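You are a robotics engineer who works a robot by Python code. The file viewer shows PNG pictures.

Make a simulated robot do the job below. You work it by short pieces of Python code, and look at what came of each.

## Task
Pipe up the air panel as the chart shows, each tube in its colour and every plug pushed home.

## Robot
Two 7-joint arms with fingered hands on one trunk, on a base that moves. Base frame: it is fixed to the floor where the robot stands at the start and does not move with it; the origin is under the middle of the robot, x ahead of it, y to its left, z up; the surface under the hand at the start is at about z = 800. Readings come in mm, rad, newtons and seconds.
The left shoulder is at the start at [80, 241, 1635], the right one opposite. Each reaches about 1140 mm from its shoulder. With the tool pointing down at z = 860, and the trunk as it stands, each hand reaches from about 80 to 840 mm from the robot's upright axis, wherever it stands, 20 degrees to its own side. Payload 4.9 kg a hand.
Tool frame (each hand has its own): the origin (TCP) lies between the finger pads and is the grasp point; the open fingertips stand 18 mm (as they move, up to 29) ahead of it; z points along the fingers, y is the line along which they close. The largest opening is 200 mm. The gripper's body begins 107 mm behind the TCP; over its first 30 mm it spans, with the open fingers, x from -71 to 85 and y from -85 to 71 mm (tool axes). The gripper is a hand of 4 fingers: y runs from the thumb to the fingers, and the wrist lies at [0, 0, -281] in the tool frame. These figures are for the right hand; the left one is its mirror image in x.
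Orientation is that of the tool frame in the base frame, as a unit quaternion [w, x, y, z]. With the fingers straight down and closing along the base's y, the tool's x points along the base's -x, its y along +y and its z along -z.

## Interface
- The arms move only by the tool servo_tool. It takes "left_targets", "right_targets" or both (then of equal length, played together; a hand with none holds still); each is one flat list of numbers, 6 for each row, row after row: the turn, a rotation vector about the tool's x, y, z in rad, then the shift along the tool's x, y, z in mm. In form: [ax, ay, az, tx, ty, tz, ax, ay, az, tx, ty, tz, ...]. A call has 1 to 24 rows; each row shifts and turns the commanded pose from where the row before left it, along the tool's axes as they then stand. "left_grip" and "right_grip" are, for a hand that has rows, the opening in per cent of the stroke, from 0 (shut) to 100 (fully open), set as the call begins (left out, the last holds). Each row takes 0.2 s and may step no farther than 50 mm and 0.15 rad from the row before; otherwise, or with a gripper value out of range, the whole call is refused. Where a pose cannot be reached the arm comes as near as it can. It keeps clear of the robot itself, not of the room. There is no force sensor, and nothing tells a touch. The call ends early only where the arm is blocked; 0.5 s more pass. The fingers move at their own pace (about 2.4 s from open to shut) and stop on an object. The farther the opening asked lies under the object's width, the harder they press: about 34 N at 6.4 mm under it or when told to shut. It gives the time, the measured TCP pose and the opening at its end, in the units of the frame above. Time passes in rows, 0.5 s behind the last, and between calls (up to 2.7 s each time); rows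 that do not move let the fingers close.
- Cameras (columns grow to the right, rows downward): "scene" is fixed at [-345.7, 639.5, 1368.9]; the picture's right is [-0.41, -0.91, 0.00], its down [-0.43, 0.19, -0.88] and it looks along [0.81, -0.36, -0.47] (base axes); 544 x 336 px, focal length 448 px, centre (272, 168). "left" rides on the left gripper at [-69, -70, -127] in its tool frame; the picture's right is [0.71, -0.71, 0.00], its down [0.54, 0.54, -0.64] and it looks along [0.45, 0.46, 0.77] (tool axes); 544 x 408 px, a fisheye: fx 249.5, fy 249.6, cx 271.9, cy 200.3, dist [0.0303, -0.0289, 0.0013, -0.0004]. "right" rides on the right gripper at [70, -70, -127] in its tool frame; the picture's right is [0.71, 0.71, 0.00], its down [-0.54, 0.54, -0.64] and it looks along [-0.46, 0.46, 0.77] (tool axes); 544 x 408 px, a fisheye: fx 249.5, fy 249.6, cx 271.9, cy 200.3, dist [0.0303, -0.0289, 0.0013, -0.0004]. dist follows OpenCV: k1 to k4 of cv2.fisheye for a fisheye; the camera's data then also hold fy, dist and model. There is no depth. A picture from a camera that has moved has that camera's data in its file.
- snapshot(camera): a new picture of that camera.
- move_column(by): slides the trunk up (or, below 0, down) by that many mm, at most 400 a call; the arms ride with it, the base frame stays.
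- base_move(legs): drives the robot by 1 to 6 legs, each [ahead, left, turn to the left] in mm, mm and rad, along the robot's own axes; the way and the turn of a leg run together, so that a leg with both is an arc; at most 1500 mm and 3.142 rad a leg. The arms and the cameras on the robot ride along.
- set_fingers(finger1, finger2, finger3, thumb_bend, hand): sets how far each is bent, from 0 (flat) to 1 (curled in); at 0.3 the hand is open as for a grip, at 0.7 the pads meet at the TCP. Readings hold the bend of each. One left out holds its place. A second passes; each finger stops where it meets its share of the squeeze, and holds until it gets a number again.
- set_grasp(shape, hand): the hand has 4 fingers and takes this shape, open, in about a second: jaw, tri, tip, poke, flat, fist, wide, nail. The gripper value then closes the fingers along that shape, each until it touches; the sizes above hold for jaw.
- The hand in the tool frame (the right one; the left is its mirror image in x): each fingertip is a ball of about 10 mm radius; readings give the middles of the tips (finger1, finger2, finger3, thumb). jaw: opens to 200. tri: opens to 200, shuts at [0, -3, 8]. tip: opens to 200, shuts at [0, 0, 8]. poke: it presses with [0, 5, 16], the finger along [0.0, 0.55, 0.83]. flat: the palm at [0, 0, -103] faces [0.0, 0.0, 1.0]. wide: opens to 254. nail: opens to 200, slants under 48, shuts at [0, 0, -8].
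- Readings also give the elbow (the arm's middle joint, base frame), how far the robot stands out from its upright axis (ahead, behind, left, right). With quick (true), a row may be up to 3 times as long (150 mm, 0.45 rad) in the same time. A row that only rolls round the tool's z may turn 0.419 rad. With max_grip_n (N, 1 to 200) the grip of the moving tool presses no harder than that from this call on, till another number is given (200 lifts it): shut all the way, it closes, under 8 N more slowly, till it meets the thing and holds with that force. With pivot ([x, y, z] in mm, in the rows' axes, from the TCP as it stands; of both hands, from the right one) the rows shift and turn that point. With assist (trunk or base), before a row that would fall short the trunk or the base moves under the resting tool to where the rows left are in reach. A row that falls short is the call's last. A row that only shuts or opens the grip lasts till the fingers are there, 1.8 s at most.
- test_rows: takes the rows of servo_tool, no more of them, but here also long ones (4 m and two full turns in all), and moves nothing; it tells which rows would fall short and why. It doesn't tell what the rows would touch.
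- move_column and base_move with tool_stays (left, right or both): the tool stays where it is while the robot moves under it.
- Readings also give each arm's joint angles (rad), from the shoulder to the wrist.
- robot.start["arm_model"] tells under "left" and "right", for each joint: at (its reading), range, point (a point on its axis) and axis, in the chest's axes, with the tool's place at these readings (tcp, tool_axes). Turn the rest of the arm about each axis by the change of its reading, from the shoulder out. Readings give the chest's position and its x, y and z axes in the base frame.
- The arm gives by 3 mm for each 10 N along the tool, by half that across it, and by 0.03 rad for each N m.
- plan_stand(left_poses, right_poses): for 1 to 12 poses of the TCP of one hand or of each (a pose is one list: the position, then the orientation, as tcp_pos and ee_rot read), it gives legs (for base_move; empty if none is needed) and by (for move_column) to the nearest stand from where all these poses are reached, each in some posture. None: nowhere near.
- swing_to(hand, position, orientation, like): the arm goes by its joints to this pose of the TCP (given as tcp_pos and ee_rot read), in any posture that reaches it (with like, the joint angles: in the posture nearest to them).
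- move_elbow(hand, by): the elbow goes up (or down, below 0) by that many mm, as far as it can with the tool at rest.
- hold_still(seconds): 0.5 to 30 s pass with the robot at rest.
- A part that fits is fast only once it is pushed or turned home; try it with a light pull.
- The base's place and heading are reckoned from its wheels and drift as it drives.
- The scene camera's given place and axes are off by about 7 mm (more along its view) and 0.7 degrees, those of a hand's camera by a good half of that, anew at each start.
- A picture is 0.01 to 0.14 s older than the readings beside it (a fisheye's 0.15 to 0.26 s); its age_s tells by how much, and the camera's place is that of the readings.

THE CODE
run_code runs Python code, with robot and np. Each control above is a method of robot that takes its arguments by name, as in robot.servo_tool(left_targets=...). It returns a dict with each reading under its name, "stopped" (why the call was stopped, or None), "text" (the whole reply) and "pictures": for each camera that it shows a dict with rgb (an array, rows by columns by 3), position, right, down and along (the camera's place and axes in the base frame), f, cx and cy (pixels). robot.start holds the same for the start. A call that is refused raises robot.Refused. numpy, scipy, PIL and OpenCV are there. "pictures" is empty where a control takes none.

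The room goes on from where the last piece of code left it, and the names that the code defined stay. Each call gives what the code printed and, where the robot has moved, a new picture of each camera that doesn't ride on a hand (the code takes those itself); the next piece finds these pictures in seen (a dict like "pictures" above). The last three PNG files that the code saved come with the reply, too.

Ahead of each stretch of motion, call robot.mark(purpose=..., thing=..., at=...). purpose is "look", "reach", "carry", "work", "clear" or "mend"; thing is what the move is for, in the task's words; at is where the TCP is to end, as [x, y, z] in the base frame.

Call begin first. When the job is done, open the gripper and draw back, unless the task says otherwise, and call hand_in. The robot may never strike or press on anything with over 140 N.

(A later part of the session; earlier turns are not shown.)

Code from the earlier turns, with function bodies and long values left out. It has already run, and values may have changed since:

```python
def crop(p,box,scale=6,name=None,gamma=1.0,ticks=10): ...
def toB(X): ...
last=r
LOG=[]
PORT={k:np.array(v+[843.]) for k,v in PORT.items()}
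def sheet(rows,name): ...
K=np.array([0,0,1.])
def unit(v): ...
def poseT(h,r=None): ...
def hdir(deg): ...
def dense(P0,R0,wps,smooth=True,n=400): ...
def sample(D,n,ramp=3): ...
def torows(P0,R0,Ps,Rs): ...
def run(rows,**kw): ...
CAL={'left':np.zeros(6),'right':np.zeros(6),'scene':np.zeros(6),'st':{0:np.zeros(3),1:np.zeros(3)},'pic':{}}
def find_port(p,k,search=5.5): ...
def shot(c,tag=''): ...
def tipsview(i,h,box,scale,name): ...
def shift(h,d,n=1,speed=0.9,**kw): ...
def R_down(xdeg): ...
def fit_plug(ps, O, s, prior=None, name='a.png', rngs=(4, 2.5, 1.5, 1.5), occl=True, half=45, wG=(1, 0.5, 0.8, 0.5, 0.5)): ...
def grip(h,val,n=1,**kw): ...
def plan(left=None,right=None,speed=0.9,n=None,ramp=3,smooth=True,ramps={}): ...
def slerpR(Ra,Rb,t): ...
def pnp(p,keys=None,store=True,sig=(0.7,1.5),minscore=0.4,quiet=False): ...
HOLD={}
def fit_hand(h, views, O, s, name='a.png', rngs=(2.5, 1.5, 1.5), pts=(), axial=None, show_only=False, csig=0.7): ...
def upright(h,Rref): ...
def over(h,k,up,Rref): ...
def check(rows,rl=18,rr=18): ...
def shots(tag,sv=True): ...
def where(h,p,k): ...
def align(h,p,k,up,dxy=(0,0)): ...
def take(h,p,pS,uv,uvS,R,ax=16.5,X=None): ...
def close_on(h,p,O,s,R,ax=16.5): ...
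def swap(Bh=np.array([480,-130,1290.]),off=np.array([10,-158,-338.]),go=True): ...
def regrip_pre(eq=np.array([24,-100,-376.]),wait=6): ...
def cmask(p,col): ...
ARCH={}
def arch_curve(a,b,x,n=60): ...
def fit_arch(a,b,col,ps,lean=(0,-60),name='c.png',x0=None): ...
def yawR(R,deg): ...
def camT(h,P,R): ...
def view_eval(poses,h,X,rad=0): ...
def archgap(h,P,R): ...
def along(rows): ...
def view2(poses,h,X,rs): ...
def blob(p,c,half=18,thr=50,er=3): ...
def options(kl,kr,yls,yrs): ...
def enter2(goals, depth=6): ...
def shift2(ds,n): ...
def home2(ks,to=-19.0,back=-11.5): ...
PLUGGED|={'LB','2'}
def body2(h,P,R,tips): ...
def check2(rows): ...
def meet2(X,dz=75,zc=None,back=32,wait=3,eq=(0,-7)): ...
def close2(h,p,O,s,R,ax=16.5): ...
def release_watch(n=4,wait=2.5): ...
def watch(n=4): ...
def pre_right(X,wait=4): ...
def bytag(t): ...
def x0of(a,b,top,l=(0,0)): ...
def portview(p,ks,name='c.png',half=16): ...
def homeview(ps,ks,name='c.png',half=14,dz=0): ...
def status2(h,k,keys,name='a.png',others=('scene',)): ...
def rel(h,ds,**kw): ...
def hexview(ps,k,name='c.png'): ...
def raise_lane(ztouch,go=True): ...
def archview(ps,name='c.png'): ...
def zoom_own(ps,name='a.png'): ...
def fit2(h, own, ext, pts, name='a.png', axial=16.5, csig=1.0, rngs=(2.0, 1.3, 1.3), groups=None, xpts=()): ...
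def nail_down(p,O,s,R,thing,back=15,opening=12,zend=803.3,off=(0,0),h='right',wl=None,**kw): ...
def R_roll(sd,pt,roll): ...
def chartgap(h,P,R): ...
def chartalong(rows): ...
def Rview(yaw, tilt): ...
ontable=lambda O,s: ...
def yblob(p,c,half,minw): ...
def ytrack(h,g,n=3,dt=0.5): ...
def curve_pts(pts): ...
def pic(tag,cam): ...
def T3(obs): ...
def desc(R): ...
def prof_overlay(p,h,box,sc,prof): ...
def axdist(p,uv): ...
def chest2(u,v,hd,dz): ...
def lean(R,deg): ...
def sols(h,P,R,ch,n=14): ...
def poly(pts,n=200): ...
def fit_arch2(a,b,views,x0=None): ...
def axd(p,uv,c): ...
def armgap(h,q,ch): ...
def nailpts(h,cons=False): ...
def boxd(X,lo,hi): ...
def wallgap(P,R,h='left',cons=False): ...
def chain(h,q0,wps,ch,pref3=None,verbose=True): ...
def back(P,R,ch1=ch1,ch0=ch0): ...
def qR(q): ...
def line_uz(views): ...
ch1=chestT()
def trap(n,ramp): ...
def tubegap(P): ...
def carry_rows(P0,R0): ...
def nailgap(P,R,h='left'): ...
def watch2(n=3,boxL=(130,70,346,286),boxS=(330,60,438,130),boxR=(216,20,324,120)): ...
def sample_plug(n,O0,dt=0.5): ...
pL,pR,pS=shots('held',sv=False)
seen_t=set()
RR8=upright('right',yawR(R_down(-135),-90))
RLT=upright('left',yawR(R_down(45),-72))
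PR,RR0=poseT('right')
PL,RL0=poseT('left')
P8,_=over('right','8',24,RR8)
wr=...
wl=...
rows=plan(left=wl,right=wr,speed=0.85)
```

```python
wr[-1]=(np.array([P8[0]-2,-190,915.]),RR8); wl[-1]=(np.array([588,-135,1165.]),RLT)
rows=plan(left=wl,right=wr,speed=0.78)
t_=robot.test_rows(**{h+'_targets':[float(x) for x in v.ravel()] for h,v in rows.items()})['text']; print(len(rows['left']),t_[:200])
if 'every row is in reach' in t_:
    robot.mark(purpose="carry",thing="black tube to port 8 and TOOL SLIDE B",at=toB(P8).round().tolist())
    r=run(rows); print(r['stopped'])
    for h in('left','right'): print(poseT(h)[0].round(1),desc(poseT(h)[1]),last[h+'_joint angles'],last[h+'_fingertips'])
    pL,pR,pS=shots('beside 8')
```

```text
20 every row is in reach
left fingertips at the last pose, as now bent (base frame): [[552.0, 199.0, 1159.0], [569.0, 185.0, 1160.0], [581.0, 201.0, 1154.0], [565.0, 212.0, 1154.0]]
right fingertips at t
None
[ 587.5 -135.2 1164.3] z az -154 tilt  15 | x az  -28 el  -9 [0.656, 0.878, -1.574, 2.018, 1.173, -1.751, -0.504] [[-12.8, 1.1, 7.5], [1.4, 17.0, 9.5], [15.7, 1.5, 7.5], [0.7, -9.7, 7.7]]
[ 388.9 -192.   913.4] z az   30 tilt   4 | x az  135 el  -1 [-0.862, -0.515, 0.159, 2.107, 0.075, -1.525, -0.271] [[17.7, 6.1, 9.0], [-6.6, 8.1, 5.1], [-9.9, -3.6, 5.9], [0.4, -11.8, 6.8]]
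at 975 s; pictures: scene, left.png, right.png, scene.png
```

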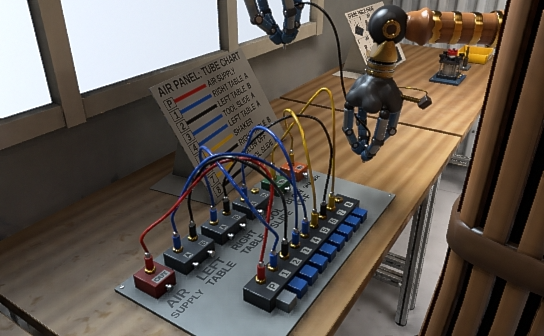

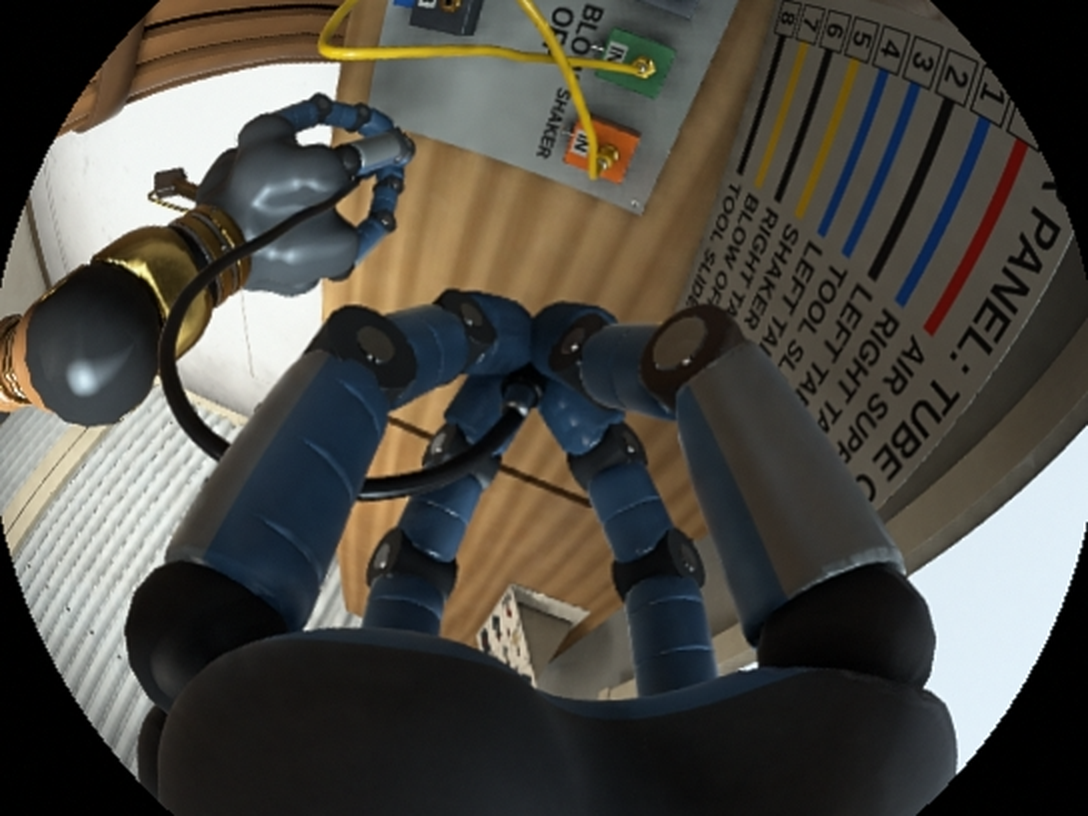

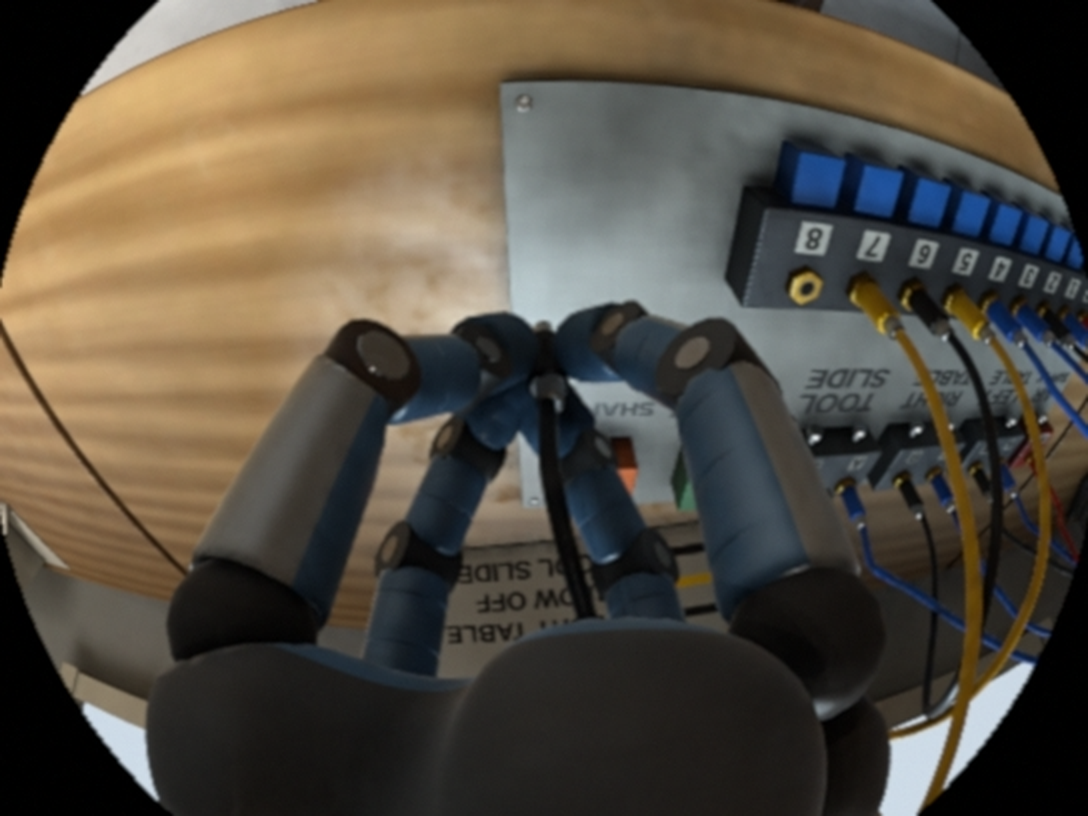

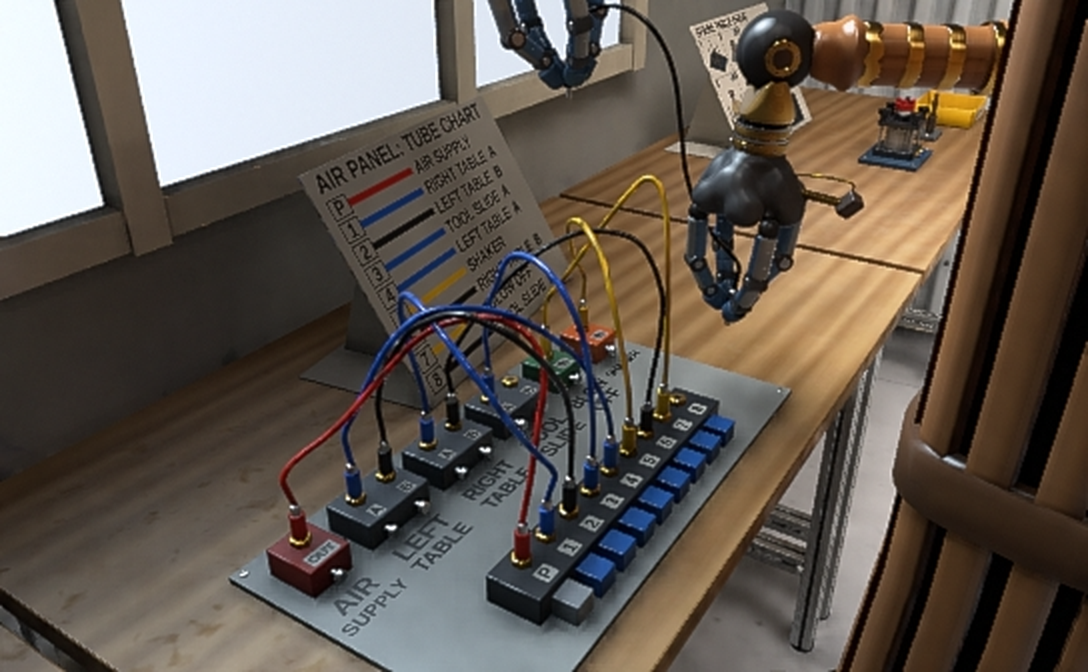

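```python
print(find_port(pR,'8',9)[1:3],PORT['8'])
vert=lambda O,s:np.r_[(O[2]-845.5)/0.2,(s+K)/0.01]
for p_,k,nm in((pL,'BO','b.png'),(pL,'SH',None),(pR,'7',None),(pR,'6',None)):
    Oa,_=fit_plug([p_],PORT[k],-K,vert,name=nm,rngs=(3,2,1.2,1.2),half=20); print(k,(Oa-PORT[k]).round(1))
portview(pR,['8'],'c.png')
sheet([[crop(pR,(245,152,295,214),14,None,0.5,ticks=5),crop(pS,(350,140,381,171),28,None,0.7,ticks=5)]],'a.png')
```

```text
(np.float64(1.03216636834706), array([388.75955493, -61.28461174, 845.54358053])) [388.75955493 -57.78461174 845.54358053]
plug O [566.26 -67.06 845.51] s [-0.02   0.011 -1.   ] sd [0.41 0.41 0.2 ] [0.7 0.7] n [29] cost 21.8
BO [ 0.7 -4.  -0. ]
plug O [ 565.34 -147.89  845.5 ] s [ 0.019 -0.003 -1.   ] sd [0.31 0.41 0.2 ] [0.7 0.9] n [28] cost 10.0
SH [-0.5 -0.1 -0. ]
plug O [388.58 -22.87 845.47] s [-0.001  0.002 -1.   ] sd [0.22 0.32 0.2 ] [0.5 0.5] n [35] cost 6.2
7 [-0.  -3.  -0.1]
plug O [389.05  15.7  845.48] s [ 0.003 -0.    -1.   ] sd [0.23 0.39 0.2 ] [0.5 0.5] n [35] cost 5.9
6 [ 0.6 -2.4 -0.1]
8 [405.89 144.06]
at 975 s; pictures: b.png, c.png, a.png
```

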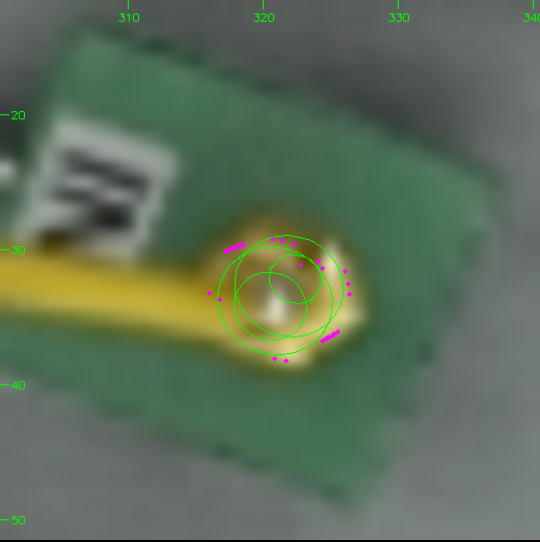

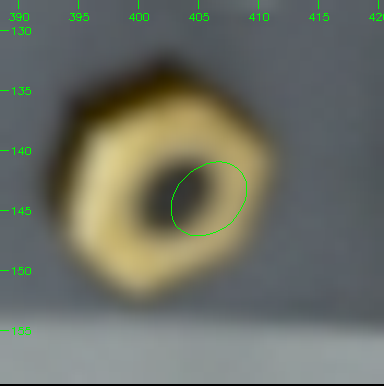

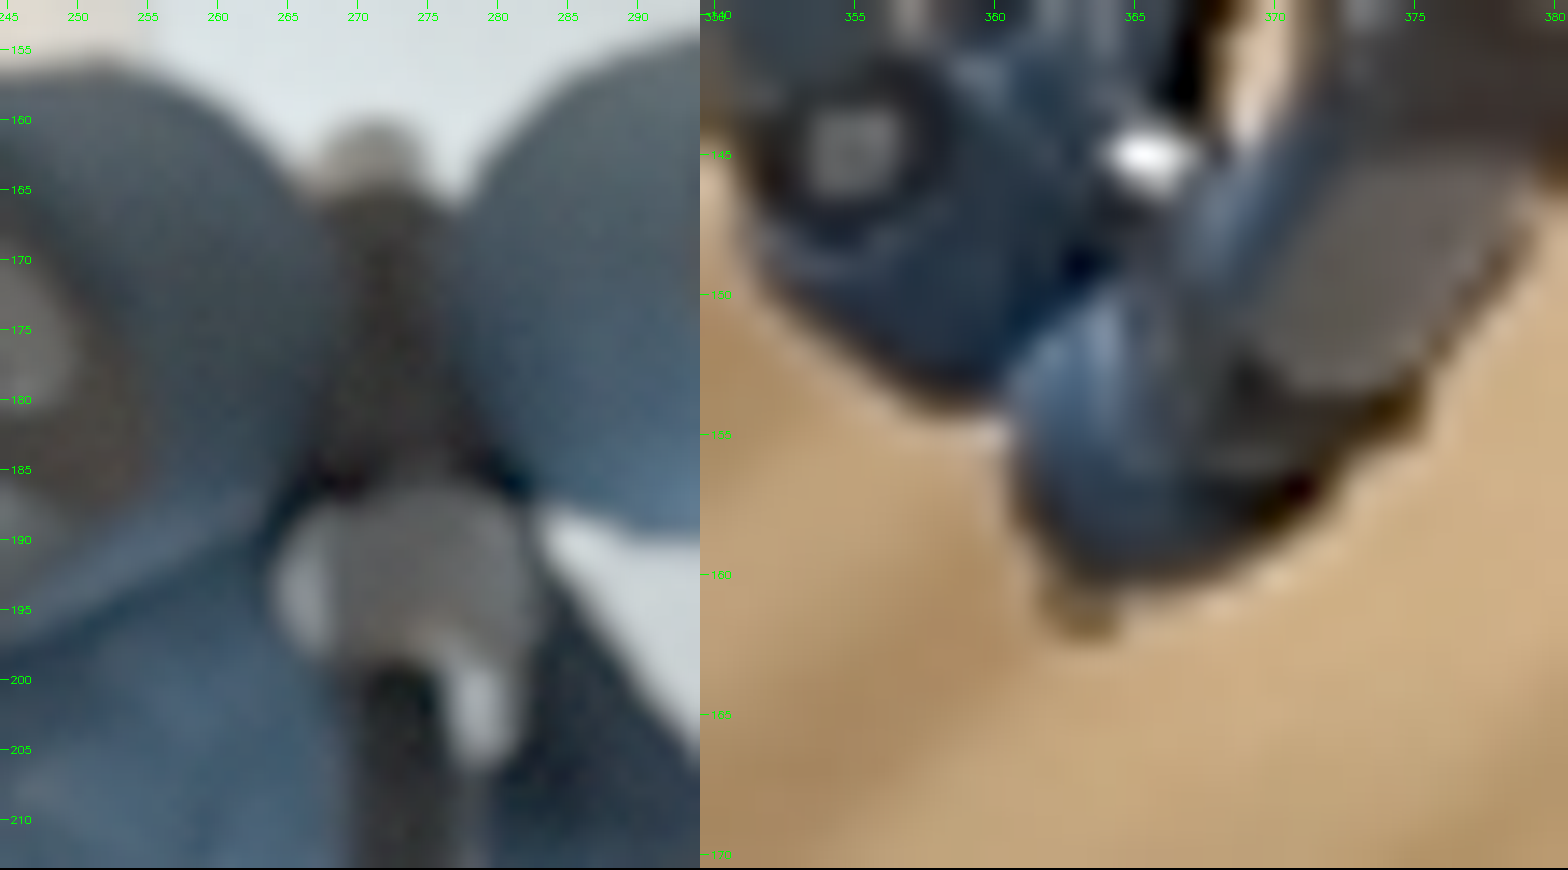

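```python
CAL['st'][2]=np.r_[toB([0,-0.9,0])[:2],-6.5]
pnp(pR,keys=['8'],minscore=0.15)
fit2('right',pR,[(pS,pR)],[(13,(270.8,163.2),.4),(-26,(273.4,192.7),.5),(-34,(274.3,201.3),.5)],name='a.png',axial=17,csig=3.0,groups=[()],xpts=[(0,13,(363,161.9),.3),(0,-34,(366.1,145.2),.5)])
where('right',pR,'8'); tipsview(pS['id'],'right',(335,115,405,175),10,'b.png')
```

```text
pnp 735 right [-0.05  0.15  0.08] [0.1 0.1 0. ] {'8': 0.02}
right O [ 3.1   1.85 23.17] s [-0.053 -0.019  0.998] tilt 3.2 tip [ 2.42  1.6  36.14] sd tip uvz [0.47 0.31 0.56] max 0.47 axial 16.4 off [-0.1 -4.  -0.1] n [0] res [[-0.1, -0.1], [0.1, 0.5], [-0.1, -0.4]]
right 8 tip-port [   0.75 -130.56   32.06] lean deg (u,v) [ 4.8 -1. ]
at 975 s; pictures: a.png, b.png
```

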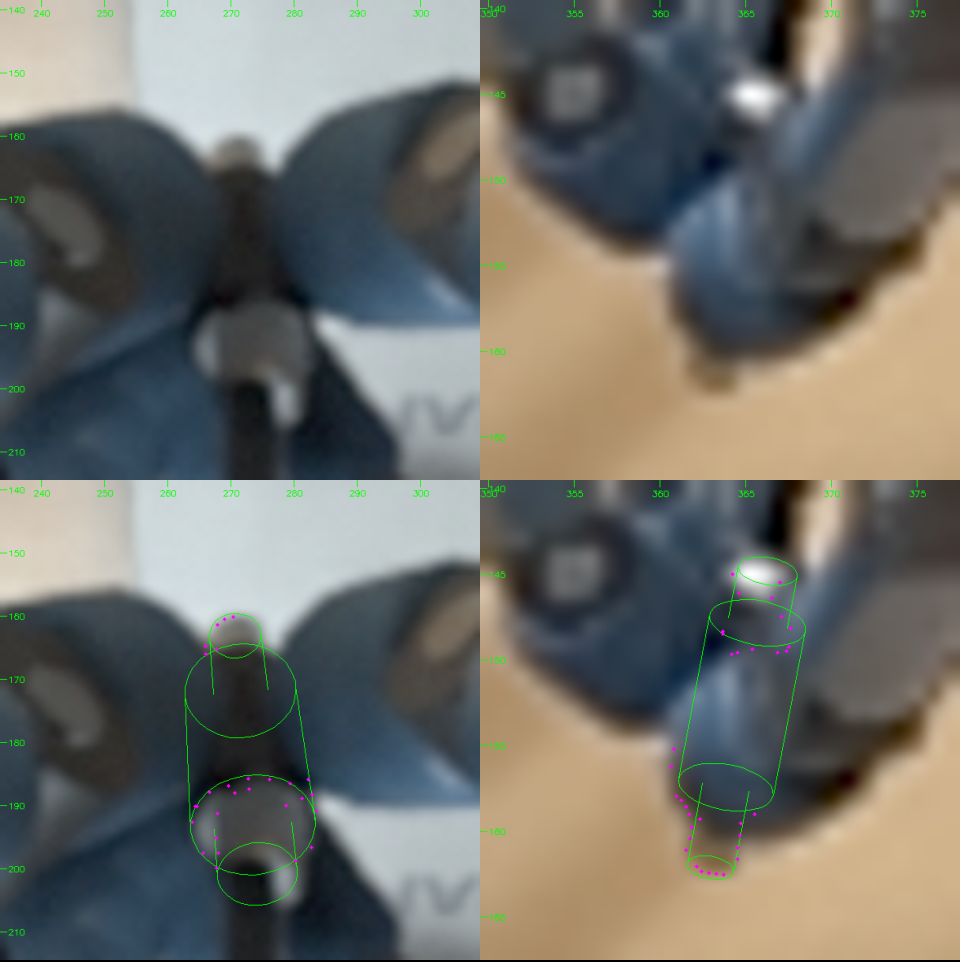

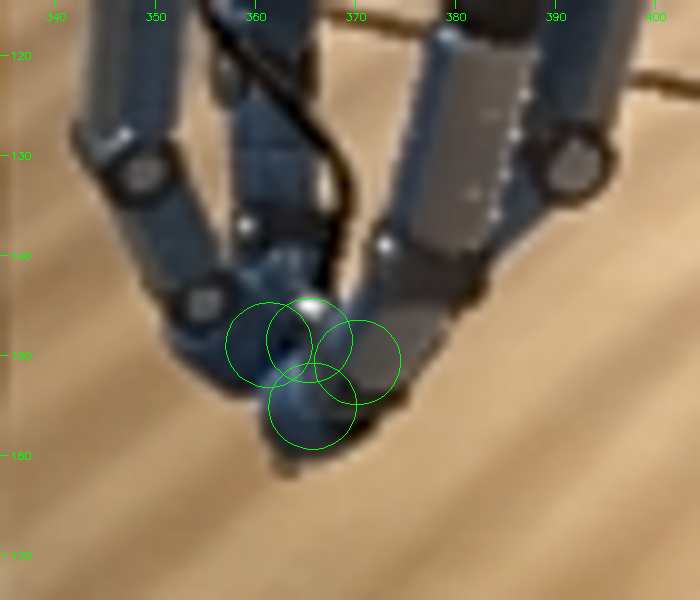

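```python
P0,R0,P,R=align('right',pR,'8',18); print(P,desc(R))
D=dense(P0,R0,[(P+[0,-45,5],R),(P,R)]); n=9
rows={'right':torows(P0,R0,*sample(D,n,3))}; rows['left']=plan(left=[(np.array([572,-55,1160.]),RLT)],n=n)['left']
robot.mark(purpose="carry",thing="black plug to port 8",at=toB(P).round().tolist())
r=run(rows); print(r['stopped'],last['right_fingertips'],last['left_fingertips'])
pL,pR,pS=shots('over 8'); pnp(pR,keys=['8'],minscore=0.15); where('right',pR,'8')
```

```text
[390.1592169  -62.46402857 899.47373415] z az  114 tilt   3 | x az  135 el   3
None [[17.7, 6.1, 9.0], [-6.6, 8.1, 5.1], [-9.9, -3.6, 5.9], [0.4, -11.8, 6.8]] [[-12.8, 1.1, 7.5], [1.4, 17.0, 9.5], [15.7, 1.5, 7.5], [-0.2, -9.9, 7.4]]
pnp 738 right [ 0.38 -0.46  0.16] [-0.  -0.1 -0. ] {'8': 0.06}
right 8 tip-port [ 0.76  1.41 18.13] lean deg (u,v) [-0.1  0.2]
at 978 s; pictures: scene, left.png, right.png, scene.png
```

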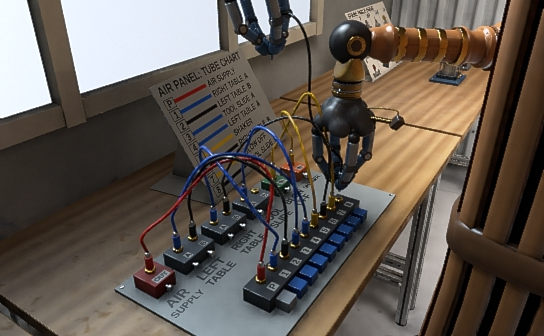

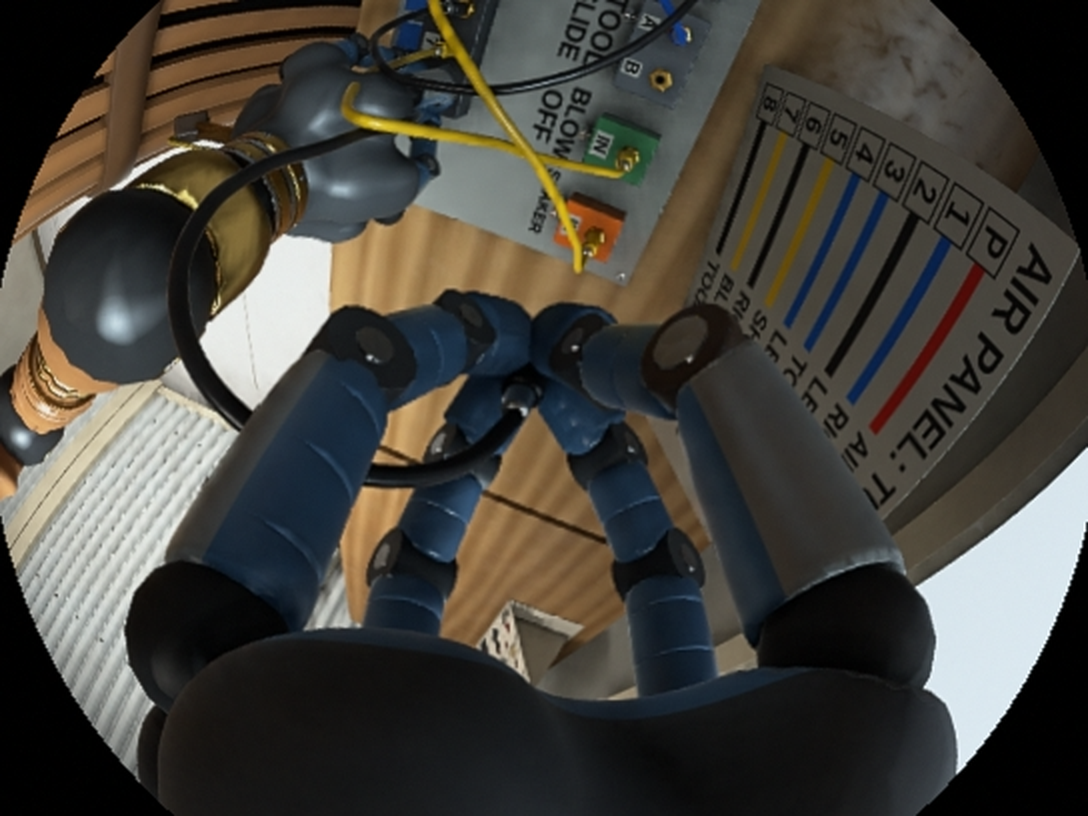

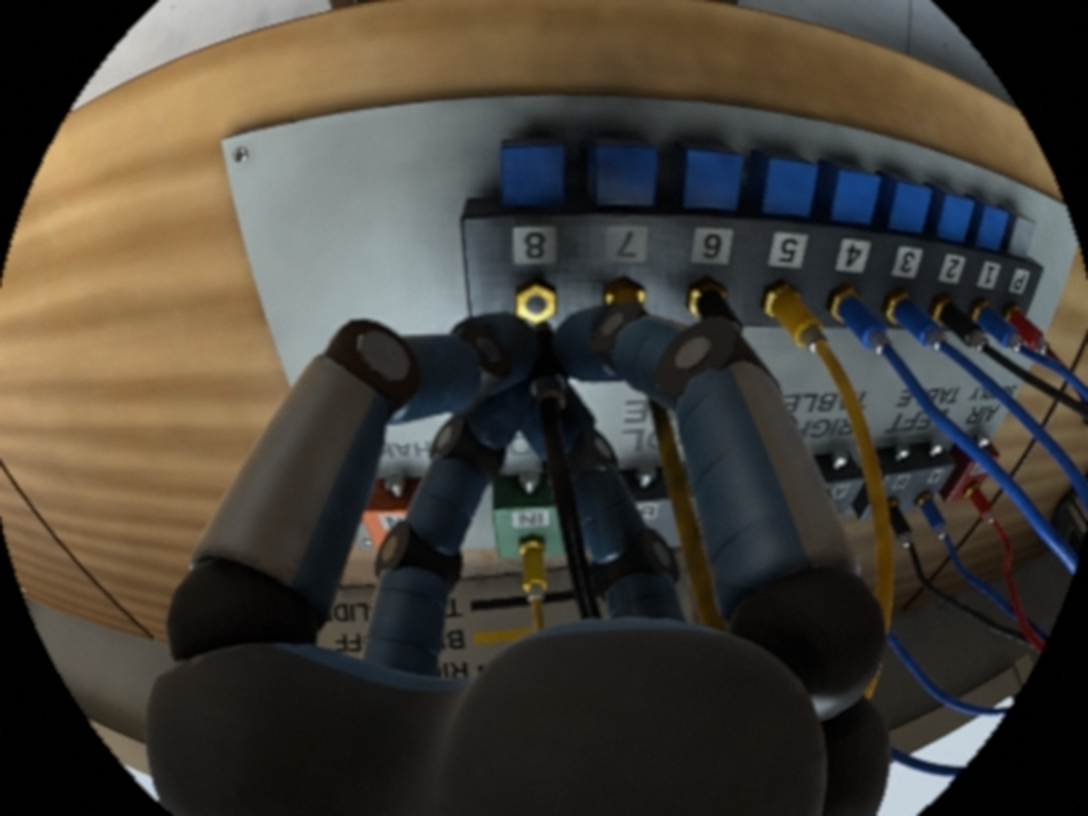

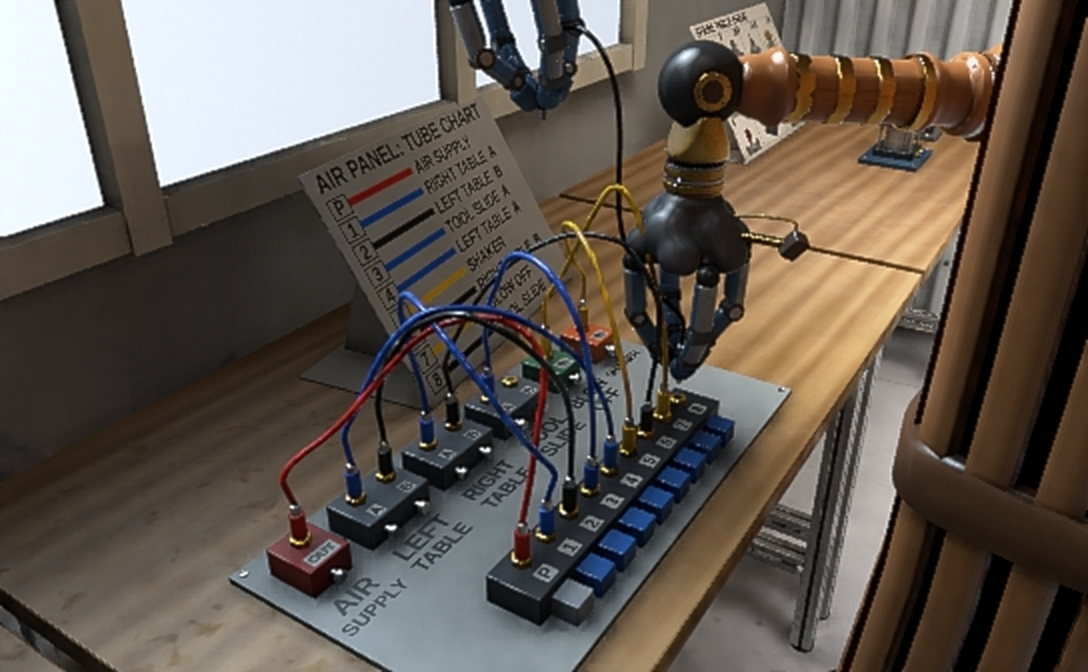

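```python
fit_hand('right',[(pR,pR),(pS,pR)],*HOLD['right'],name='a.png',show_only=True,rngs=(1.3,))
sheet([[crop(pR,(245,140,295,214),12,None,0.45,ticks=5),crop(pS,(256,30,293,67),24,None,0.7,ticks=5),crop(pL,(240,140,290,214),12,None,0.45,ticks=5)]],'b.png')
```

```text
at 978 s; pictures: a.png
```

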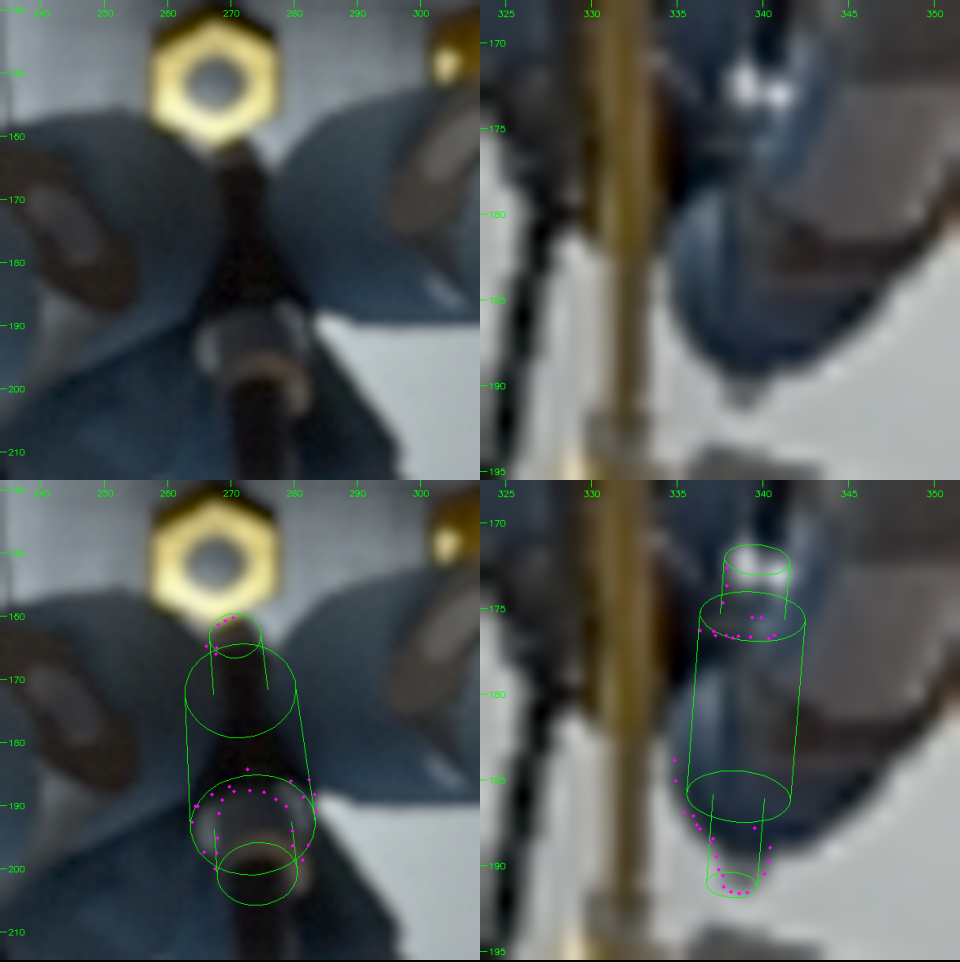

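```python
pR0,pS0=pic('beside 8','right'),pic('beside 8','scene')
fit2('right',pR,[(pS0,pR0),(pS,pR)],[(13,(270.8,163.3),.4),(-26,(273.4,192.7),.5),(-34,(274.5,201.3),.5)],name=None,axial=16.5,csig=3.0,groups=[(),()],xpts=[(0,13,(363,161.9),.4),(0,-34,(366.1,145.2),.6),(1,13,(338.8,190.8),.25),(1,-34,(339.9,172.4),.5)])
where('right',pR,'8')
pL8,pS8=pL,pS
r=enter2({'right':(pR,'8')},depth=7)
p=shot('right','push 8'); pS=shot('scene','push 8'); where('right',p,'8'); print(last['right_fingertips'])
fit_hand('right',[(p,p),(pS,p)],*HOLD['right'],name='a.png',show_only=True,rngs=(1.3,))
```

```text
right O [ 3.42  1.49 22.56] s [-0.056 -0.021  0.998] tilt 3.4 tip [ 2.69  1.22 35.54] sd tip uvz [0.44 0.32 0.47] max 0.44 axial 15.8 off [-0.4 -3.7 -0.1] n [0, 0] res [[-0.2, -0.3], [0.2, 0.5], [-0.1, -0.4]]
right 8 tip-port [ 0.32  1.31 18.75] lean deg (u,v) [-0.  0.]
right 8 tip-port [ 0.34  0.27 -6.24] lean deg (u,v) [-0.4 -0.2]
[[17.7, 6.1, 9.0], [-6.6, 8.1, 5.1], [-7.4, -3.0, 6.0], [0.4, -11.8, 6.8]]
at 979 s; pictures: scene, a.png
```

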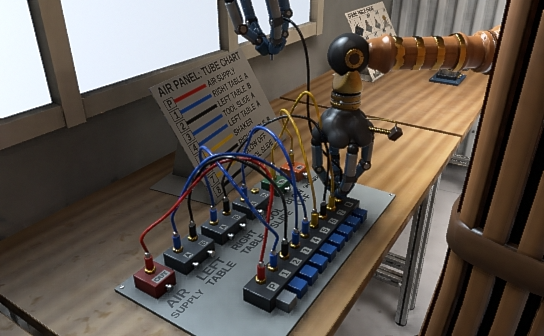

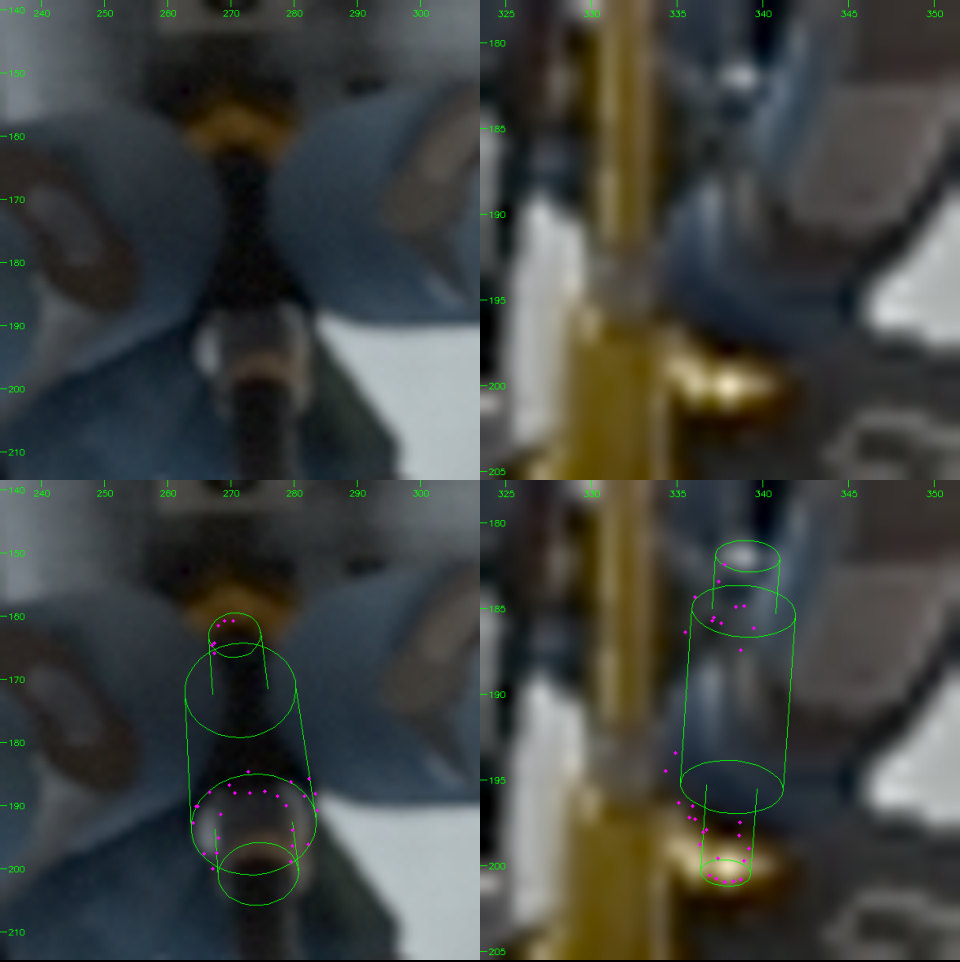

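```python
robot.mark(purpose="work",thing="push black plug home in port 8",at=toB(poseT('right')[0]-13*K).round().tolist())
r=shift('right',[0,0,-13],n=3,max_grip_n=32,right_grip=0)
p=shot('right','push 8'); pS=shot('scene','push 8'); where('right',p,'8'); print(last['right_fingertips'])
fit_hand('right',[(p,p),(pS,p)],*HOLD['right'],name='a.png',show_only=True,rngs=(1.3,)); homeview([pS],['8','7'],name='c.png')
```

```text
right 8 tip-port [ -0.64   0.33 -15.22] lean deg (u,v) [-0.6 -0.2]
[[15.0, 8.8, 7.6], [-9.1, 4.1, 3.3], [-7.5, -4.4, 4.6], [0.2, -10.9, 6.4]]
at 981 s; pictures: scene, a.png, c.png
```

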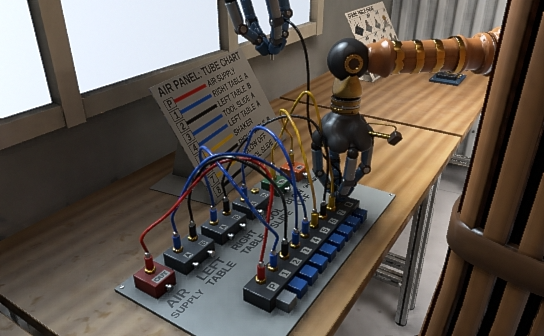

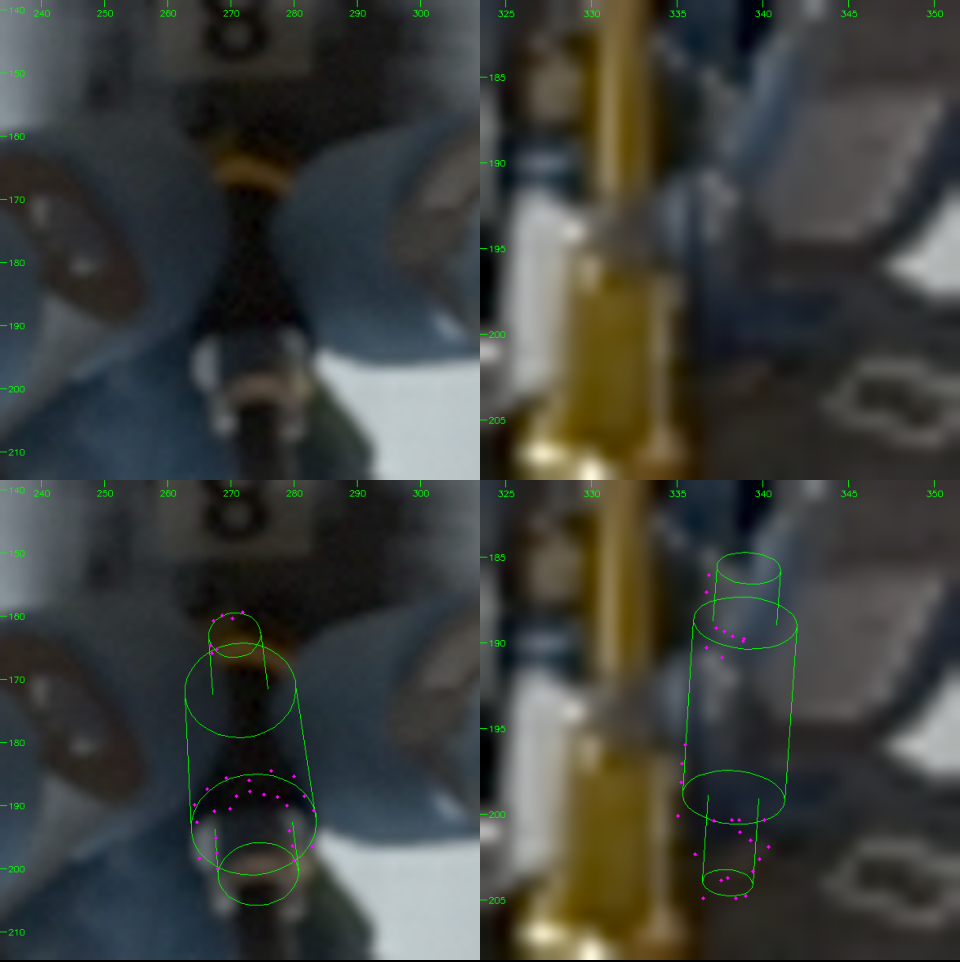

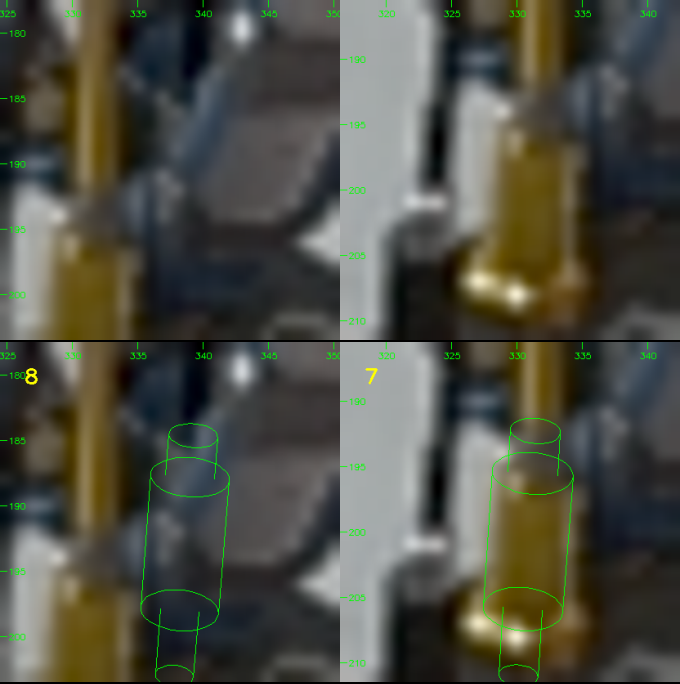

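```python
robot.mark(purpose="work",thing="light pull on black plug in port 8",at=toB(poseT('right')[0]+8*K).round().tolist())
r=shift('right',[0,0,10],n=2)
p2=shot('right','tug 8'); pS=shot('scene','tug 8'); where('right',p2,'8'); print(last['right_fingertips'])
homeview([p,p2],['8'],name='a.png')
```

```text
right 8 tip-port [ -2.07  -0.24 -12.91] lean deg (u,v) [-0.5 -0.4]
[[15.0, 8.8, 7.6], [-9.1, 4.1, 3.3], [-7.5, -4.4, 4.6], [0.1, -10.8, 7.0]]
at 981 s; pictures: scene, a.png
```

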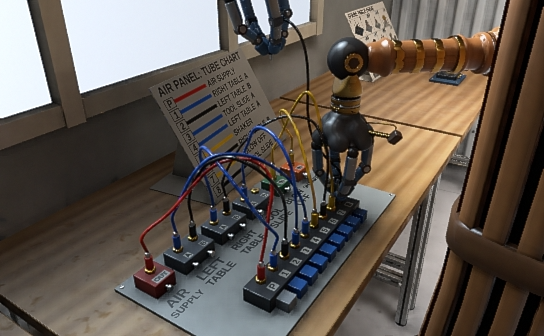

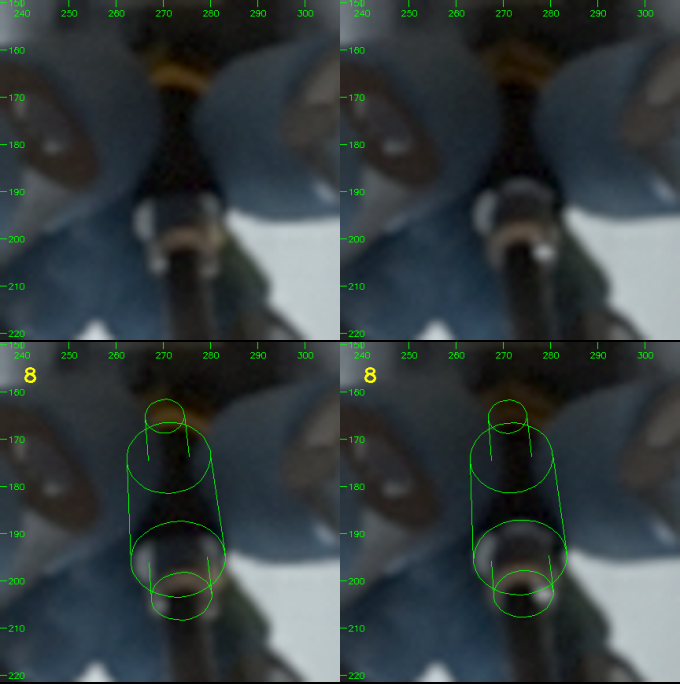

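```python
PLUGGED.add('8')
P,R=poseT('right'); d=hdir(207)
wr=[(P+K*22,R),(P+K*38+d*12,R),(P+K*46+d*60,R),(P+K*50+d*105,R)]
robot.mark(purpose="clear",thing="black plug in port 8",at=toB(wr[-1][0]).round().tolist())
grip('right',27)
rows=plan(right=wr,speed=0.4,ramp=2); r=run(rows); print(r['stopped'],poseT('right')[0].round(1),wr[-1][0].round(1),last['left_fingertips'])
pL,pR,pS=shots('off 8')
```

```text
None [ 296.6 -112.3  918.4] [ 295.9 -110.6  917.9] [[-12.8, 1.1, 7.5], [1.2, 15.8, 8.3], [15.7, 1.5, 7.5], [-0.1, -11.1, 6.9]]
at 986 s; pictures: scene, left.png, right.png, scene.png
```

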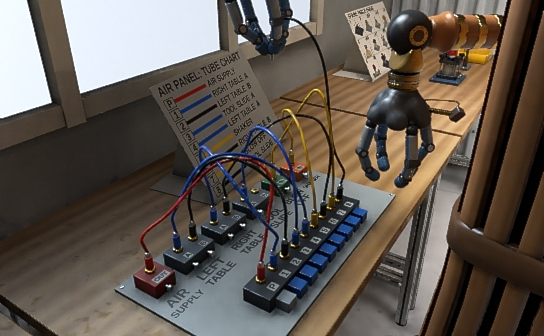

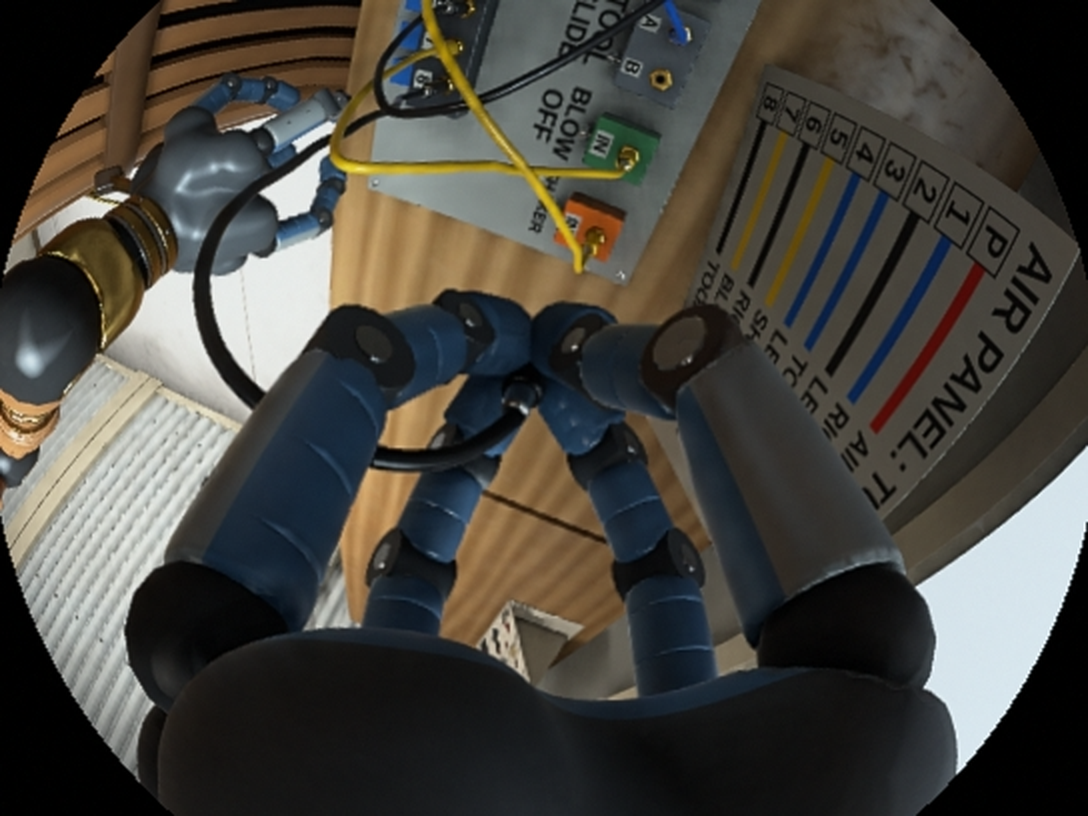

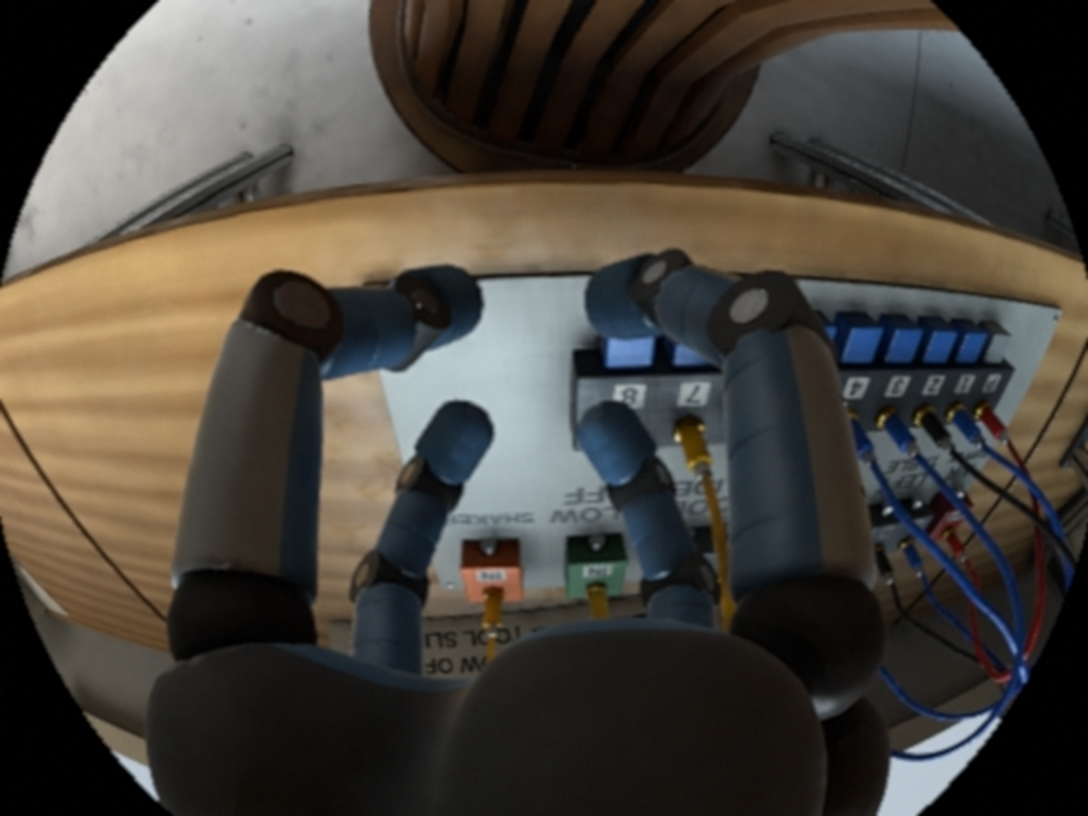

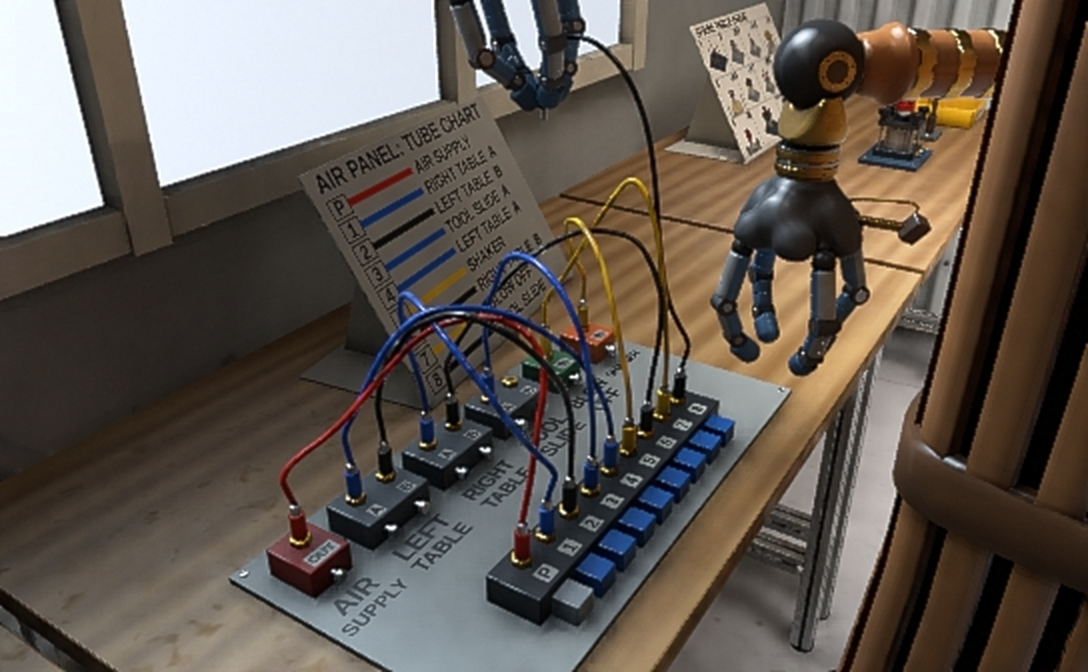

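```python
homeview([pS],['8','7','6'],name='c.png')
pnp(pL,keys=['TB'],minscore=0.15)
sheet([[crop(pS,(254,30,291,67),24,None,0.7,ticks=5),crop(pL,(240,140,290,214),12,None,0.45,ticks=5)]],'a.png')
for i in (522,343,434,268):
    P,R=poseT('right',LOG[i]['r']); print(i,P.round(),desc(R))
print(last['right_joint angles'])
```

```text
pnp 746 left [-0.14  1.01 -0.07] [1.  0.8 0. ] {'TB': 0.21}
522 [ 440. -174.  926.] z az   40 tilt  38 | x az  168 el -26
343 [ 428. -128.  931.] z az   71 tilt   6 | x az -177 el  -2
434 [439. -73. 937.] z az   60 tilt  33 | x az -170 el -23
268 [376. -11. 931.] z az   50 tilt   8 | x az -170 el  -6
[-0.916, -0.539, -0.056, 2.136, 0.028, -1.587, -0.03]
at 986 s; pictures: c.png, a.png
```

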